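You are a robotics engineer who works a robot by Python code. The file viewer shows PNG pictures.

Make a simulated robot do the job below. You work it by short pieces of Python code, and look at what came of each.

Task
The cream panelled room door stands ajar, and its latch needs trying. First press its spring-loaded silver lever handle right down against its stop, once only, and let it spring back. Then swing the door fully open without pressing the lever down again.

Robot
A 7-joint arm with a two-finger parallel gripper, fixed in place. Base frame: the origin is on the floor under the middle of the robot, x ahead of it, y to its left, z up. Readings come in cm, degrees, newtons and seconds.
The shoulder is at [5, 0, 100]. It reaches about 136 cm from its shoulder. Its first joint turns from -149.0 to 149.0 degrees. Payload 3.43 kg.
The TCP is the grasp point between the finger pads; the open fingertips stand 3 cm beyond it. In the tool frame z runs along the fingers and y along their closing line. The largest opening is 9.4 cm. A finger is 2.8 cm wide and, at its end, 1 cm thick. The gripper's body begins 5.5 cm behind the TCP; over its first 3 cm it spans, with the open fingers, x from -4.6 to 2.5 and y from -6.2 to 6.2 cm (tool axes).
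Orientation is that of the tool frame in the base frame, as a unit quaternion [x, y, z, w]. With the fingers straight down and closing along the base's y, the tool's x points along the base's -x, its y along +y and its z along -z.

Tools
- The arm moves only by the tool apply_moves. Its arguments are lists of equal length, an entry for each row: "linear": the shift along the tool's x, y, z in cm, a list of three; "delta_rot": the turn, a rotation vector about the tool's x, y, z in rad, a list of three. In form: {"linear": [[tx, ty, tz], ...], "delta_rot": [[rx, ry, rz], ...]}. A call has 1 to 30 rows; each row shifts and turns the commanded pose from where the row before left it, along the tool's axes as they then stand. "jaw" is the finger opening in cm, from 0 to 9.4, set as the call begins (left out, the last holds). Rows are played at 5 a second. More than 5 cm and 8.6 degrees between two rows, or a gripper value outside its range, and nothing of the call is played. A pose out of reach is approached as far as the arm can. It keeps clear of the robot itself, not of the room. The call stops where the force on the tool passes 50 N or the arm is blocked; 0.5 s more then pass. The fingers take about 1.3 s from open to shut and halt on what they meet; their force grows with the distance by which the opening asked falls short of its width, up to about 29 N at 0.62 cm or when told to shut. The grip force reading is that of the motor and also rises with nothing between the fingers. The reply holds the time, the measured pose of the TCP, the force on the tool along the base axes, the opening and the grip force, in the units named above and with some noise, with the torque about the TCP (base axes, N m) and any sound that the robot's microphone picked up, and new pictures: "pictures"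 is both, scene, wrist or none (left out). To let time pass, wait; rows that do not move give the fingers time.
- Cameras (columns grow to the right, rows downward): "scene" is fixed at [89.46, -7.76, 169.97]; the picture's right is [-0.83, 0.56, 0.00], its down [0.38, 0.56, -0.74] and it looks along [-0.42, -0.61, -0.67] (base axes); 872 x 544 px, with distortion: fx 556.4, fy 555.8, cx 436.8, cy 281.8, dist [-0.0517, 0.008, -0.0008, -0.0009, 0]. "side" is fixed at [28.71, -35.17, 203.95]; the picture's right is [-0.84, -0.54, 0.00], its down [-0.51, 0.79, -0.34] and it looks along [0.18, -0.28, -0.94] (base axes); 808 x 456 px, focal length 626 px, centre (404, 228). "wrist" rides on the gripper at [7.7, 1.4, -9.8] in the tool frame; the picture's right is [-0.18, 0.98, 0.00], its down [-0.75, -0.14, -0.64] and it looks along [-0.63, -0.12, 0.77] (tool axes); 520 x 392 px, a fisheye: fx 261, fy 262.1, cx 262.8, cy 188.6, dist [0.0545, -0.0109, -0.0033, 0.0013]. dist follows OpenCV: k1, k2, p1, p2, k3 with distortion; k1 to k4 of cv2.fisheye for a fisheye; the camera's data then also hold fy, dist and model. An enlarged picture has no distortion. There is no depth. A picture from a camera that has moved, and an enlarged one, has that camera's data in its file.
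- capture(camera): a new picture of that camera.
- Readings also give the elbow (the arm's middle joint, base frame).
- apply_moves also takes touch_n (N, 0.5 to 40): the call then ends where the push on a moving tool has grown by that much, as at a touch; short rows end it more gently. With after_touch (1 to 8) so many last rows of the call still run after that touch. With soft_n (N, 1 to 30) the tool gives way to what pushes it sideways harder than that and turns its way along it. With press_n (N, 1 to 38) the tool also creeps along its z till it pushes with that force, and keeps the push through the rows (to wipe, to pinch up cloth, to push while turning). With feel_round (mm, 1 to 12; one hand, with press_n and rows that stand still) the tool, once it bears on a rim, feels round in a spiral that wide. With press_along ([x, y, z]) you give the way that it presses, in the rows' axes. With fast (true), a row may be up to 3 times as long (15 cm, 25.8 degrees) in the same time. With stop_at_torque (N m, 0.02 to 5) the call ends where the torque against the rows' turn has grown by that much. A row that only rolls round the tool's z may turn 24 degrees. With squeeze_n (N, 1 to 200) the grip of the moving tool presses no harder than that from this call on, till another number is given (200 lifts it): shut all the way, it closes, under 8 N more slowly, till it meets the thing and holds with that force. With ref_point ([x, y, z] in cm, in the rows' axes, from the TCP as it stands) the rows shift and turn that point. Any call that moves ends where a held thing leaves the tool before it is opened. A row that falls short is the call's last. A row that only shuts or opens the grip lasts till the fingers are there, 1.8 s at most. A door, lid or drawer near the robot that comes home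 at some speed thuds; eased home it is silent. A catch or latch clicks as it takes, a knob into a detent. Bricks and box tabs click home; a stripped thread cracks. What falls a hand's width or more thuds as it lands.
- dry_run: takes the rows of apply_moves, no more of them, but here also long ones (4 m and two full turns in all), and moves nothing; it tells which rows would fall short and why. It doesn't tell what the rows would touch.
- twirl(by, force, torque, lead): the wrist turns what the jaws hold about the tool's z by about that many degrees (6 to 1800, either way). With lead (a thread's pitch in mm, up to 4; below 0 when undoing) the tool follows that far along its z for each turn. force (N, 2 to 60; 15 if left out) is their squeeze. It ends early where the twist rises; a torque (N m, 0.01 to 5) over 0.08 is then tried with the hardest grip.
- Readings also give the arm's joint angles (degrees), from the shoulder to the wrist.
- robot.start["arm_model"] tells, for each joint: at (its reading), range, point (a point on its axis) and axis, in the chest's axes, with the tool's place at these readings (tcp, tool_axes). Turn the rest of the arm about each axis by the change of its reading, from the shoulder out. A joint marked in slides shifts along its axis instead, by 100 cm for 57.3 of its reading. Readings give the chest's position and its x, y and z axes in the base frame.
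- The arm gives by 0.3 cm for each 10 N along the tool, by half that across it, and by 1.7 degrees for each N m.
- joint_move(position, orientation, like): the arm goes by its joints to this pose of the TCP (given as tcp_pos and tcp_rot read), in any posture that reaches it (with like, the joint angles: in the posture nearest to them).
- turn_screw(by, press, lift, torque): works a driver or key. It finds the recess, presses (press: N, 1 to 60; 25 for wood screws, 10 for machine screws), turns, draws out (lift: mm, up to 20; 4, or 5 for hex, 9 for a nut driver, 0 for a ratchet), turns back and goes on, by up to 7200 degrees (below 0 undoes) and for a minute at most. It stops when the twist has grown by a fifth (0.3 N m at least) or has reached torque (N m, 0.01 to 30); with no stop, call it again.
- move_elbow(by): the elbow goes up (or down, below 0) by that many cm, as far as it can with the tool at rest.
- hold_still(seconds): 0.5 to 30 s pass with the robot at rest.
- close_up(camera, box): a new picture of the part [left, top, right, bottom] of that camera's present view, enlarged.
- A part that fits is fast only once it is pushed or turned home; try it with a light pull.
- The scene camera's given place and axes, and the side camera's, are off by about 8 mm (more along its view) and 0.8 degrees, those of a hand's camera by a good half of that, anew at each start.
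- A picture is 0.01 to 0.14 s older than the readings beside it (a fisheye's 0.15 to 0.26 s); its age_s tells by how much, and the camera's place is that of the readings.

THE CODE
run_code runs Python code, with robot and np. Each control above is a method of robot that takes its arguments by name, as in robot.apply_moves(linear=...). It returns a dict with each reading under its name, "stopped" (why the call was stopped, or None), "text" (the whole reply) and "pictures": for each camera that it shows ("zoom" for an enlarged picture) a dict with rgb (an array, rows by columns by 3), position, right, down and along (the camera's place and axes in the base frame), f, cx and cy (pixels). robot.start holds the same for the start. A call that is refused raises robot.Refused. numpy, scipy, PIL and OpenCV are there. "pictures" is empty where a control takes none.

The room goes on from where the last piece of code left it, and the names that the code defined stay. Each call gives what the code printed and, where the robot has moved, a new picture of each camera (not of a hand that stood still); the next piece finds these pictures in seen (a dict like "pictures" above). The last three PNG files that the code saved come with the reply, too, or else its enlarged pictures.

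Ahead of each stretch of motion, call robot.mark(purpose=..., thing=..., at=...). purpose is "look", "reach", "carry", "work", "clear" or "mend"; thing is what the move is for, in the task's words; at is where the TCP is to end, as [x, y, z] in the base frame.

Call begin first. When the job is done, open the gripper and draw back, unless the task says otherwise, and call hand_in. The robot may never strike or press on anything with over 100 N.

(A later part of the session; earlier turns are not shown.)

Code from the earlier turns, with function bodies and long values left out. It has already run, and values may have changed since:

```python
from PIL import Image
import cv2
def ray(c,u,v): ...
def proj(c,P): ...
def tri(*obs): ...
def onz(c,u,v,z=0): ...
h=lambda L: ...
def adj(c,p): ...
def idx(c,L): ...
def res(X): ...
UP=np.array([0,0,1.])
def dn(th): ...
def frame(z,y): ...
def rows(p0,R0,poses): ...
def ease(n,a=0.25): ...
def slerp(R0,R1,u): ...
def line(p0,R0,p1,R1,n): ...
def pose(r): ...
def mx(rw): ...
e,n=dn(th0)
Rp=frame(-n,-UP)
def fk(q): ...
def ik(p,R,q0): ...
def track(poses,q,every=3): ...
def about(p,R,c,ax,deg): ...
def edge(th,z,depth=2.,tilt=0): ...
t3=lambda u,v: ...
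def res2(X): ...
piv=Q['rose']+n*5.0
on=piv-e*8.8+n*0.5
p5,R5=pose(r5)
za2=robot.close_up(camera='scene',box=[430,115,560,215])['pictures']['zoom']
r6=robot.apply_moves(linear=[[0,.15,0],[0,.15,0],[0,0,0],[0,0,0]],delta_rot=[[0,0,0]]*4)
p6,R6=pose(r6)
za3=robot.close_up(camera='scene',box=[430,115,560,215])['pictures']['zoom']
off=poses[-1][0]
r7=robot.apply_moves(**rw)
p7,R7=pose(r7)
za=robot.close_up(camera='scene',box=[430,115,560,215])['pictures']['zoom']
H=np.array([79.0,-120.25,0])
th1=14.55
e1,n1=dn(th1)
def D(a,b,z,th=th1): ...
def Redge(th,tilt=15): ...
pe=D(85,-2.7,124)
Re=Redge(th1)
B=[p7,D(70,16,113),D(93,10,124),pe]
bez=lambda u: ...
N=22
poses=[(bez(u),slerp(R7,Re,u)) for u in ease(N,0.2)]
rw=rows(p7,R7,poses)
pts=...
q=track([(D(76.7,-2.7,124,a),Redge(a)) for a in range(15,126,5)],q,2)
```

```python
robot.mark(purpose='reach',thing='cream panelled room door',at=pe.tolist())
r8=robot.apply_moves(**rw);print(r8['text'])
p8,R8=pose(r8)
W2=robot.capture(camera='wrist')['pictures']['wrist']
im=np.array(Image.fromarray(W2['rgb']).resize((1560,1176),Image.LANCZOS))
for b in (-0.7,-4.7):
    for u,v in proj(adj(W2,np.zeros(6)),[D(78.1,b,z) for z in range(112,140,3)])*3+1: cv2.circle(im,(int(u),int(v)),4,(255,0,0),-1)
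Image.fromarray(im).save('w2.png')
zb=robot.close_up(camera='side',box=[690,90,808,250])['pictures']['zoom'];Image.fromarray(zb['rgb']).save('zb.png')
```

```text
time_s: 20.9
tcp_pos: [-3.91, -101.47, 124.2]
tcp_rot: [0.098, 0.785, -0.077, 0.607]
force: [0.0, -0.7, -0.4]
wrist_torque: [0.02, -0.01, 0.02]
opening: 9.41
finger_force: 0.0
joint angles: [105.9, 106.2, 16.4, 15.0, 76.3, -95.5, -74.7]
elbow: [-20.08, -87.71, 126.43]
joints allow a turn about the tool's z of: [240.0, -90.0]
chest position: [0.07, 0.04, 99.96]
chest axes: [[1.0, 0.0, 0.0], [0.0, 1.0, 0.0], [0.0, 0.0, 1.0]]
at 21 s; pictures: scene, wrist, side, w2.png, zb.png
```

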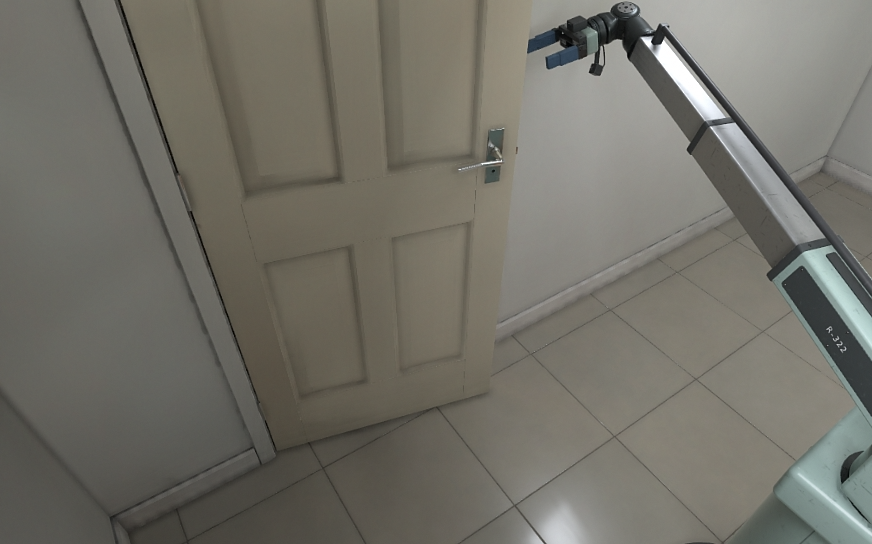

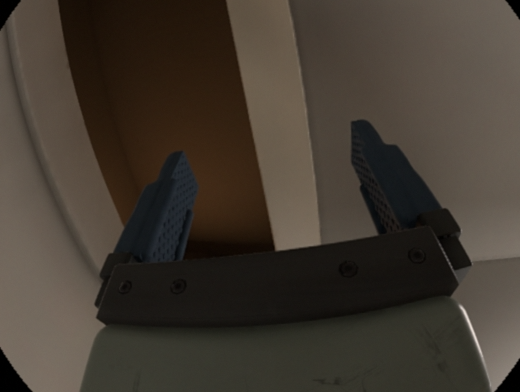

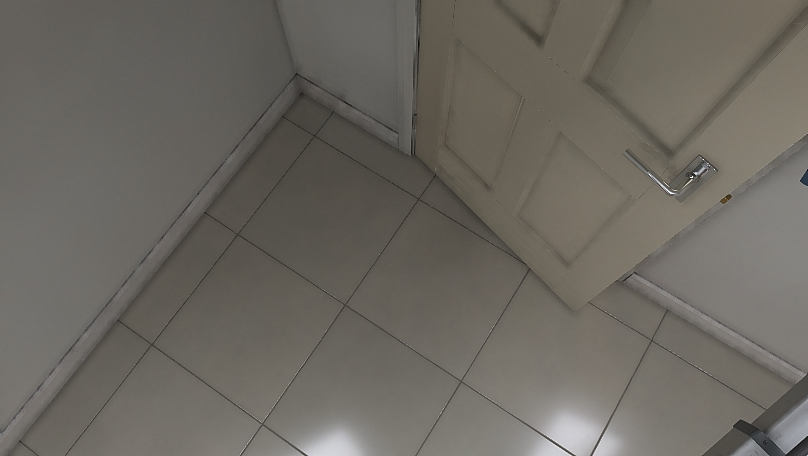

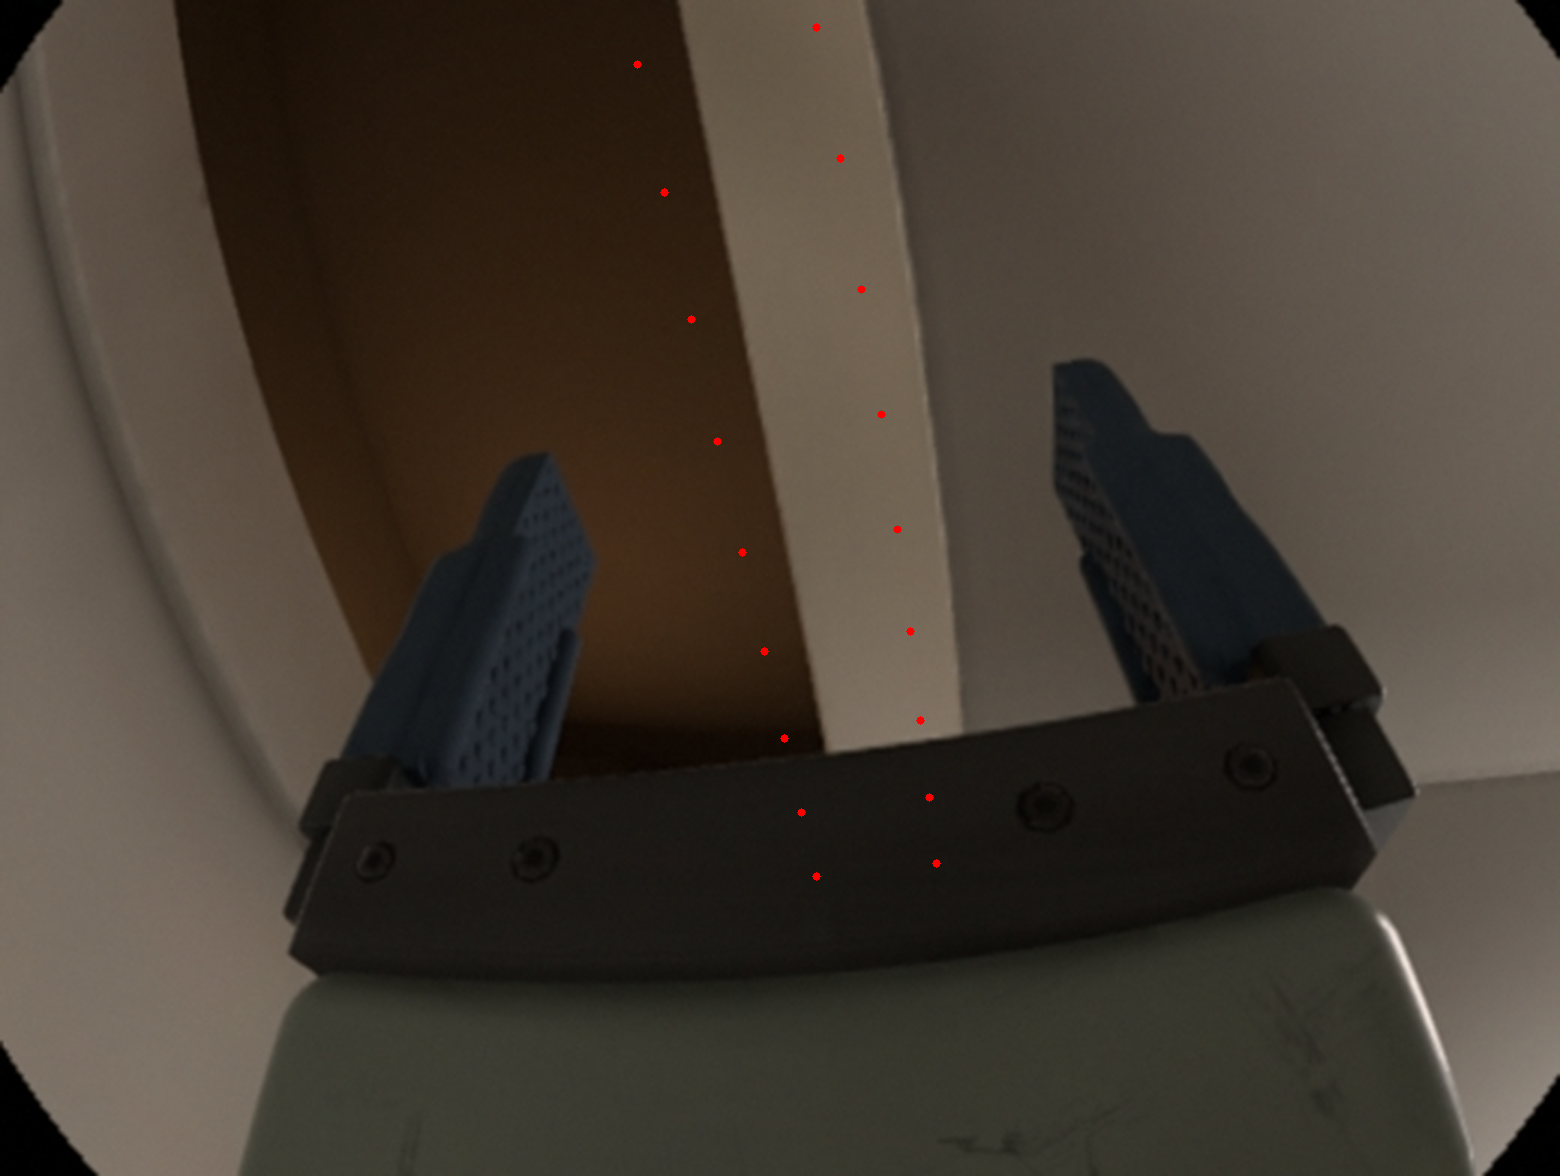

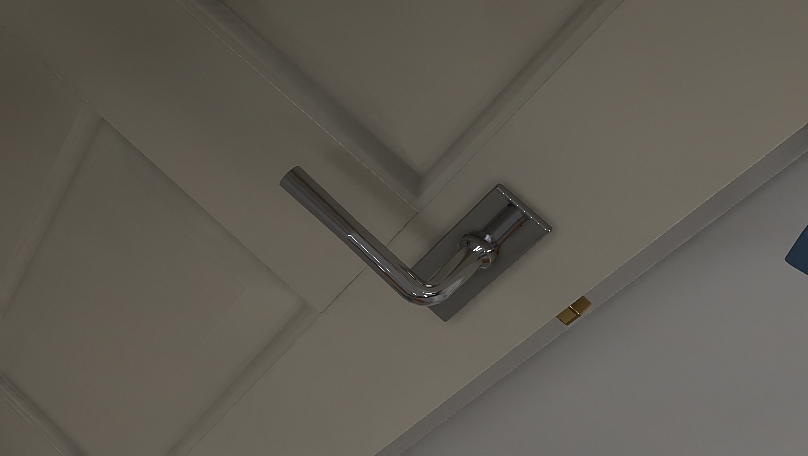

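```python
pg=D(76.7,-2.05,124)
robot.mark(purpose='reach',thing='cream panelled room door',at=pg.tolist())
r9=robot.apply_moves(**rows(p8,R8,line(p8,R8,pg,Re,6)));print(r9['text'])
if r9['stopped'] is None and np.linalg.norm(r9['force'])<2.5:
    r10=robot.apply_moves(linear=[[0,0,0]],delta_rot=[[0,0,0]],jaw=0,squeeze_n=12);print(r10['text'])
```

```text
time_s: 22.5
tcp_pos: [4.22, -103.03, 123.91]
tcp_rot: [0.1, 0.788, -0.076, 0.603]
force: [0.2, 0.2, 0.4]
wrist_torque: [0.01, -0.01, 0.0]
opening: 9.41
finger_force: 0.0
joint angles: [101.2, 106.3, 16.2, 14.9, 74.6, -91.2, -73.4]
elbow: [-12.36, -88.83, 126.28]
joints allow a turn about the tool's z of: [240.0, -90.0]
chest position: [0.07, 0.04, 99.96]
chest axes: [[1.0, 0.0, 0.0], [0.0, 1.0, 0.0], [0.0, 0.0, 1.0]]
time_s: 25.7
tcp_pos: [4.2, -103.07, 123.93]
tcp_rot: [0.1, 0.788, -0.077, 0.603]
force: [-0.3, -0.4, -0.6]
mean force: [-0.03, -0.03, -0.05]
wrist_torque: [-0.03, 0.01, 0.03]
opening: 4.47
finger_force: 11.3
joint angles: [101.2, 106.3, 16.2, 14.9, 74.6, -91.2, -73.4]
elbow: [-12.81, -88.95, 126.17]
joints allow a turn about the tool's z of: [240.0, -90.0]
chest position: [0.07, 0.04, 99.96]
chest axes: [[1.0, 0.0, 0.0], [0.0, 1.0, 0.0], [0.0, 0.0, 1.0]]
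at 26 s; pictures: scene, wrist, side
```

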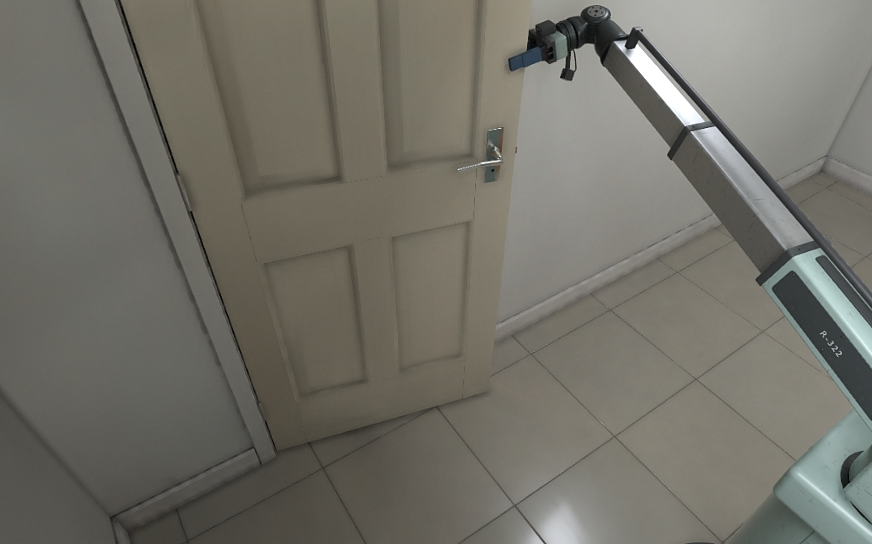

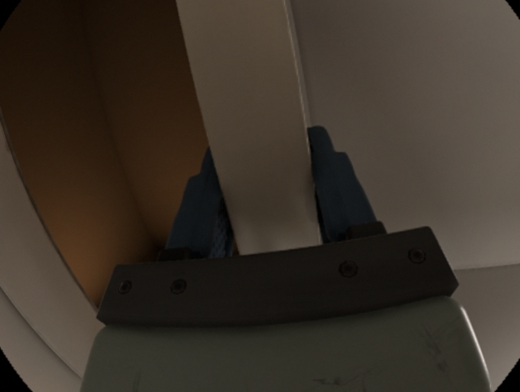

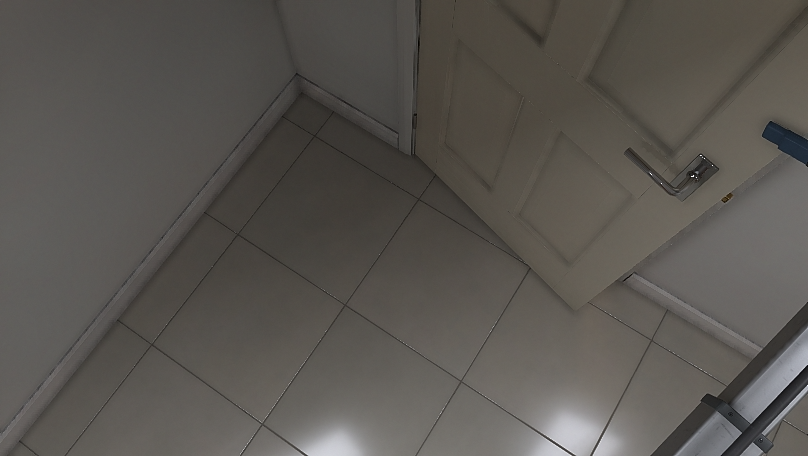

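```python
G=lambda a:(D(76.7,-2.05,124,a),Redge(a))
t=(np.arange(30)+.5)/30;v=np.minimum(1,np.minimum(t/0.2,0.08+(1-t)/0.35));u=np.cumsum(v)/v.sum()
poses=[G(th1+(70-th1)*x) for x in u]
rw=rows(*G(th1),poses);print(mx(rw))
dr=robot.dry_run(**rw)['text'];print(dr)
if 'every row' in dr:
    robot.mark(purpose='work',thing='cream panelled room door',at=poses[-1][0].tolist())
    r11=robot.apply_moves(**rw);print(r11['text']);print(poses[-1][0])
```

```text
(np.float64(3.2909424729300447), np.float64(2.457682566483766))
every row is in reach
time_s: 32.1
tcp_pos: [50.78, -48.68, 124.04]
tcp_rot: [0.455, 0.65, -0.349, 0.498]
force: [-1.9, 6.3, 6.0]
wrist_torque: [0.07, 0.05, 0.02]
opening: 4.47
finger_force: 11.2
joint angles: [37.9, 120.4, 2.7, 1.7, -38.9, -55.0, 34.1]
elbow: [37.14, -25.12, 124.22]
joints allow a turn about the tool's z of: [130.0, -200.0]
chest position: [0.05, 0.07, 99.96]
chest axes: [[1.0, 0.0, 0.0002], [0.0, 1.0, -0.0003], [-0.0002, 0.0003, 1.0]]
[ 50.84 -48.88 124.  ]
at 32 s; pictures: scene, wrist, side
```

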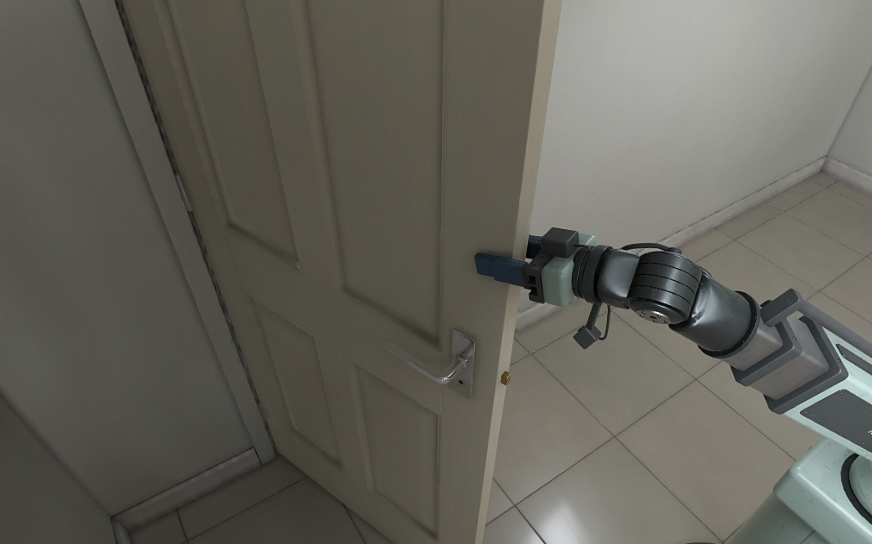

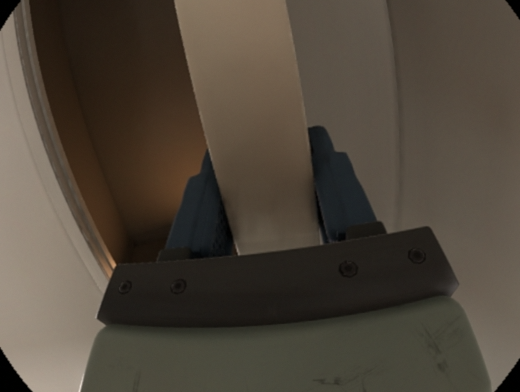

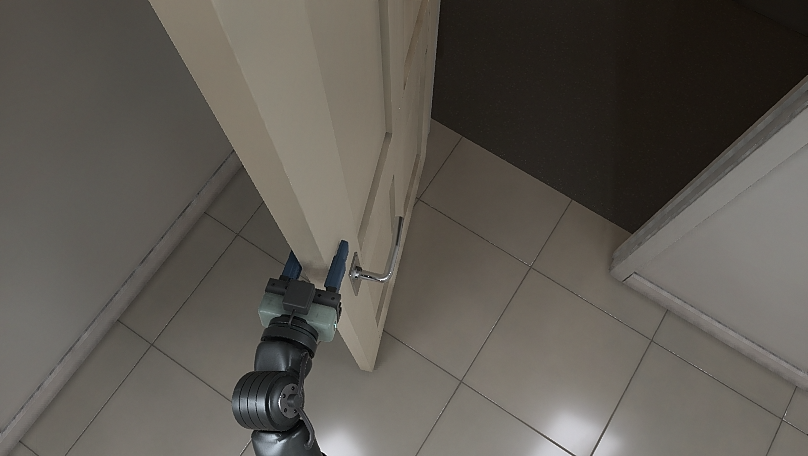

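```python
poses=[G(70+1.5*i) for i in range(1,31)]
robot.mark(purpose='work',thing='cream panelled room door',at=G(92)[0].tolist())
r12=robot.apply_moves(**rows(*G(70),poses),touch_n=8);print(r12['text'])
def ang(p):
    d=p-H;return np.degrees(np.arctan2(d[1],-d[0])+np.arctan2(2.05,76.7))
p12,R12=pose(r12);a12=ang(p12);e2,n2=dn(a12);print(a12,'F tangential',np.array(r12['force'])@n2,'radial',np.array(r12['force'])@e2)
```

```text
time_s: 48.9
tcp_pos: [90.11, -44.07, 123.86]
tcp_rot: [0.608, 0.509, -0.467, 0.391]
force: [-1.4, 0.0, 1.7]
wrist_torque: [0.03, -0.08, 0.04]
opening: 4.47
finger_force: 11.6
joint angles: [15.8, 107.5, 13.8, 12.8, -74.1, -89.2, 71.5]
elbow: [84.47, -22.25, 126.16]
joints allow a turn about the tool's z of: [100.0, -240.0]
chest position: [0.06, 0.05, 99.96]
chest axes: [[1.0, 0.0, 0.0002], [0.0, 1.0, -0.0001], [-0.0002, 0.0001, 1.0]]
stopped in row 21: the force on the tool changed by as much as was asked; the commanded pose now lies on the row's line, as far along as the tool got
99.82846083588169 F tangential -1.3794525189881153 radial -0.23897855104034624
at 49 s; pictures: scene, wrist, side
```

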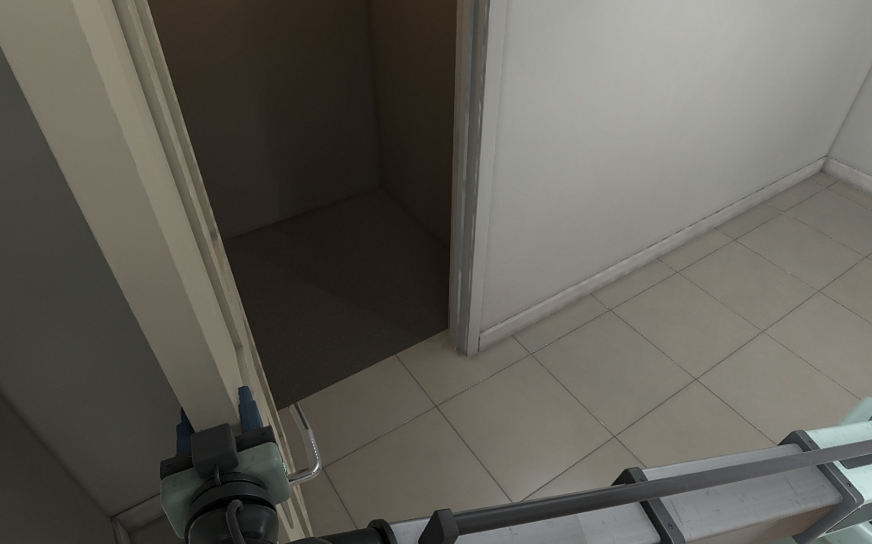

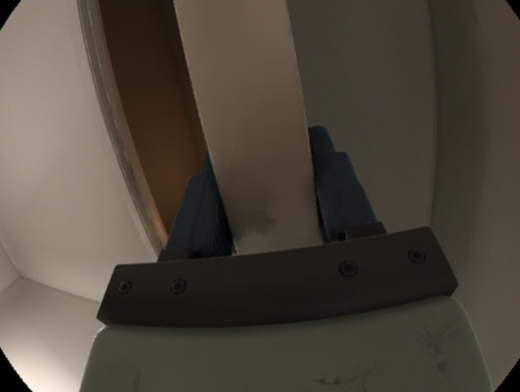

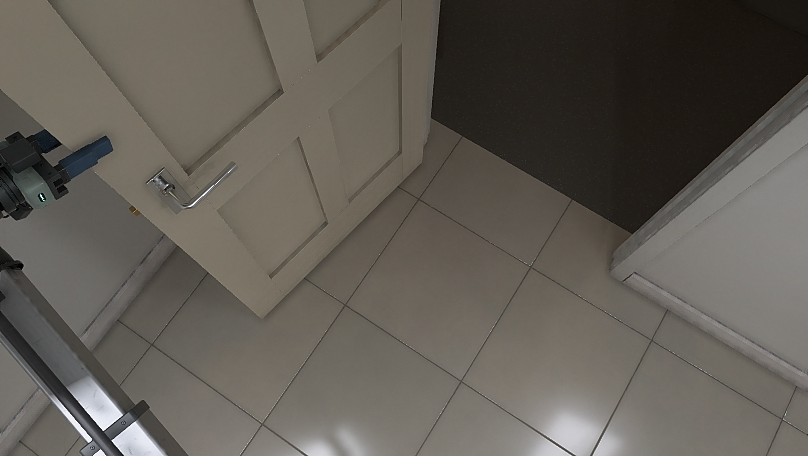

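```python
poses=[G(a12+0.15*i) for i in range(1,13)]
robot.mark(purpose='work',thing='cream panelled room door',at=G(a12+0.3)[0].tolist())
r13=robot.apply_moves(**rows(*G(a12),poses),touch_n=8);print(r13['text'])
p13,R13=pose(r13);a13=ang(p13);e2,n2=dn(a13);print(a13,'F tangential',np.array(r13['force'])@n2,'radial',np.array(r13['force'])@e2)
```

```text
time_s: 50.2
tcp_pos: [90.1, -44.07, 123.86]
tcp_rot: [0.607, 0.509, -0.467, 0.392]
force: [-2.4, -0.1, 5.1]
wrist_torque: [0.02, -0.08, 0.09]
opening: 4.47
finger_force: 11.2
joint angles: [15.8, 107.5, 13.8, 12.8, -74.1, -89.1, 71.6]
elbow: [84.36, -22.41, 126.24]
joints allow a turn about the tool's z of: [100.0, -240.0]
chest position: [0.05, 0.05, 99.96]
chest axes: [[1.0, 0.0, 0.0002], [0.0, 1.0, -0.0001], [-0.0002, 0.0001, 1.0]]
stopped in row 4: the force on the tool changed by as much as was asked; the commanded pose now lies on the row's line, as far along as the tool got
99.82109622726189 F tangential -2.3477711545392945 radial -0.5079080683679176
at 50 s; pictures: scene, wrist, side
```

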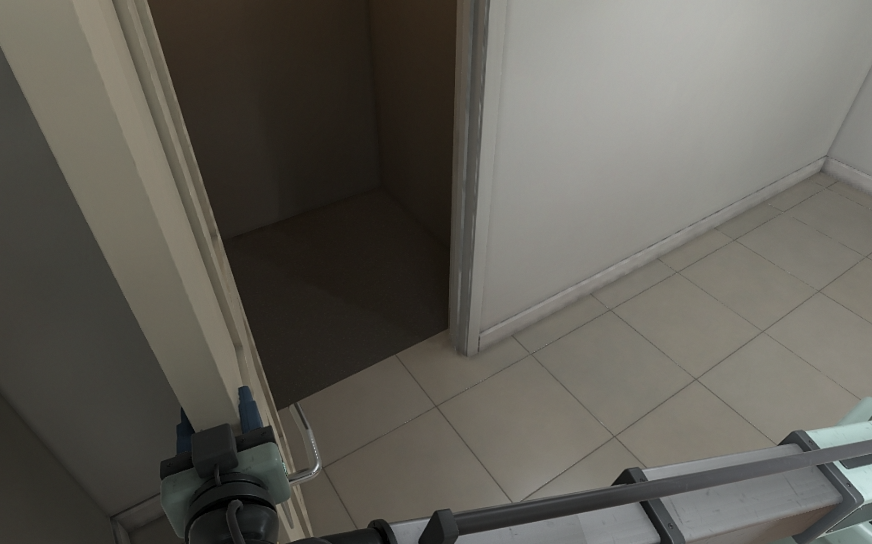

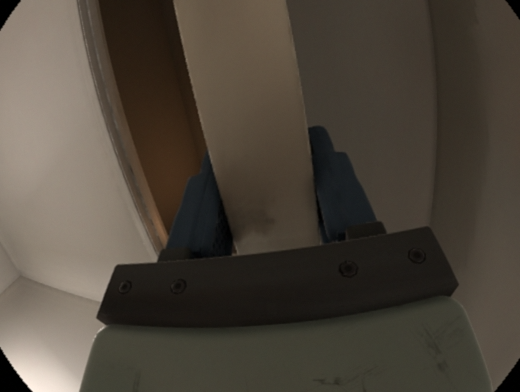

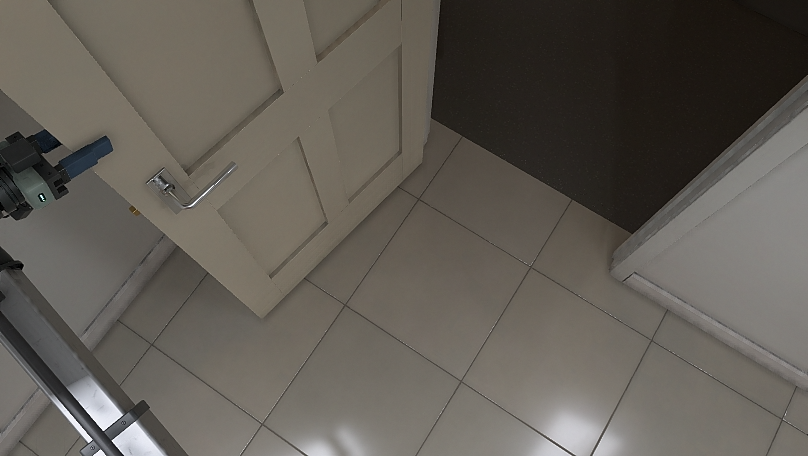

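```python
pf=p13+e2*15+UP*2
poses=[(p13,R13)]*4+line(p13,R13,pf,R13,8)
rw=rows(p13,R13,poses)
dr=robot.dry_run(**rw)['text'];print(dr)
robot.mark(purpose='clear',thing='cream panelled room door',at=pf.tolist())
r14=robot.apply_moves(**rw,jaw=9.4);print(r14['text'])
before=seen['side']['rgb']
import time;time.sleep(2.5)
after=robot.capture(camera='side')['pictures']['side']['rgb']
g=lambda a:cv2.cvtColor(a[140:330,140:400],cv2.COLOR_RGB2GRAY).astype(np.float32)
print('door shift px',cv2.phaseCorrelate(g(before),g(after)))
robot.close_up(camera='side',box=[110,135,270,235])
```

```text
every row is in reach
time_s: 54.2
tcp_pos: [92.89, -29.39, 125.71]
tcp_rot: [0.609, 0.509, -0.47, 0.386]
force: [0.6, 0.4, 0.9]
wrist_torque: [0.03, 0.0, 0.01]
opening: 9.39
finger_force: 0.0
joint angles: [6.5, 108.5, 14.0, 13.0, -76.9, -98.6, 72.5]
elbow: [86.92, -9.45, 127.61]
joints allow a turn about the tool's z of: [100.0, -240.0]
chest position: [0.07, 0.04, 99.96]
chest axes: [[1.0, 0.0, 0.0], [0.0, 1.0, 0.0], [0.0, 0.0, 1.0]]
door shift px ((0.036841323817924376, 0.044631241277315326), 0.9913871414867448)
at 54 s; pictures: scene, wrist, side, 056_zoom.png
```

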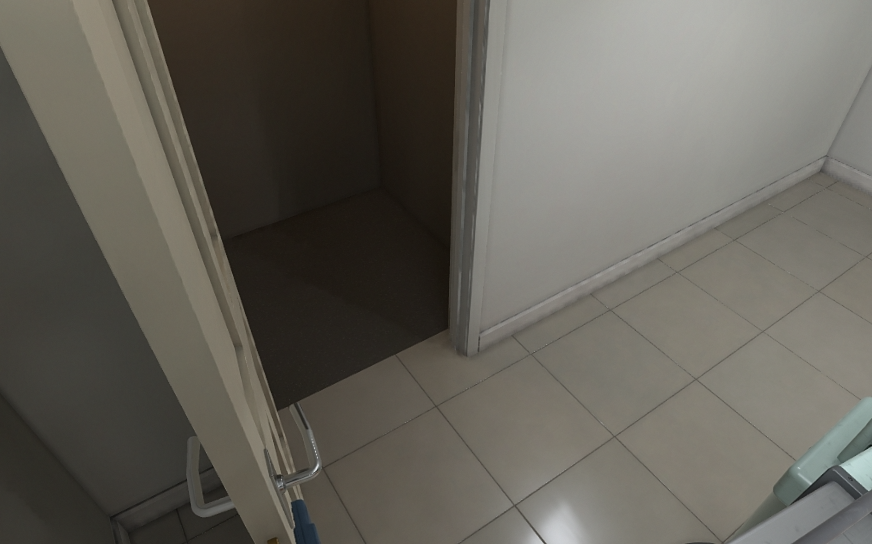

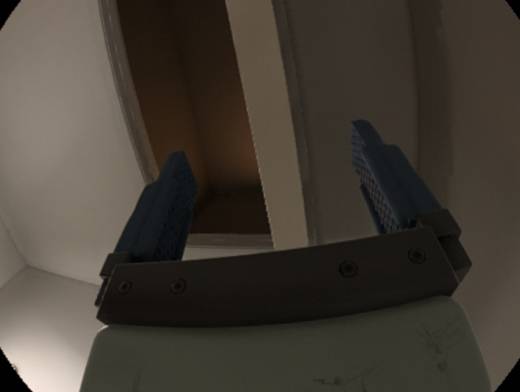

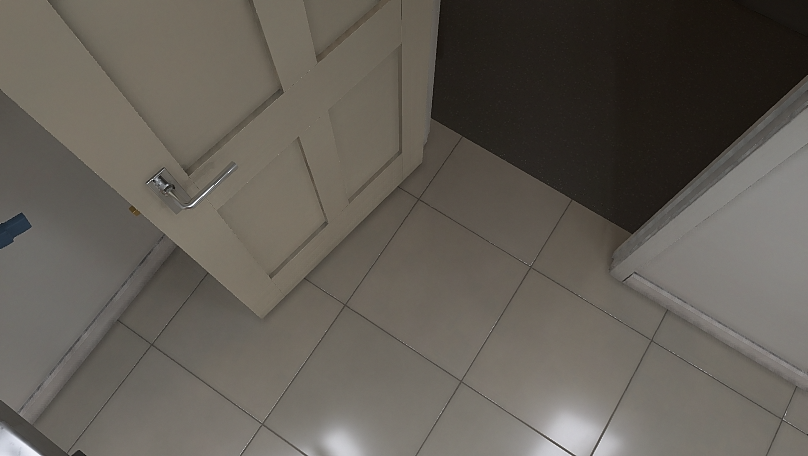

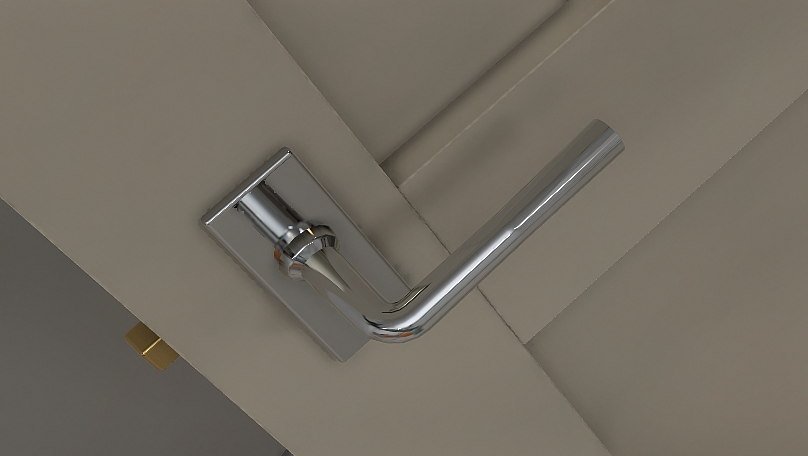

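Request:
hand_in()

```text
Handed in.
```

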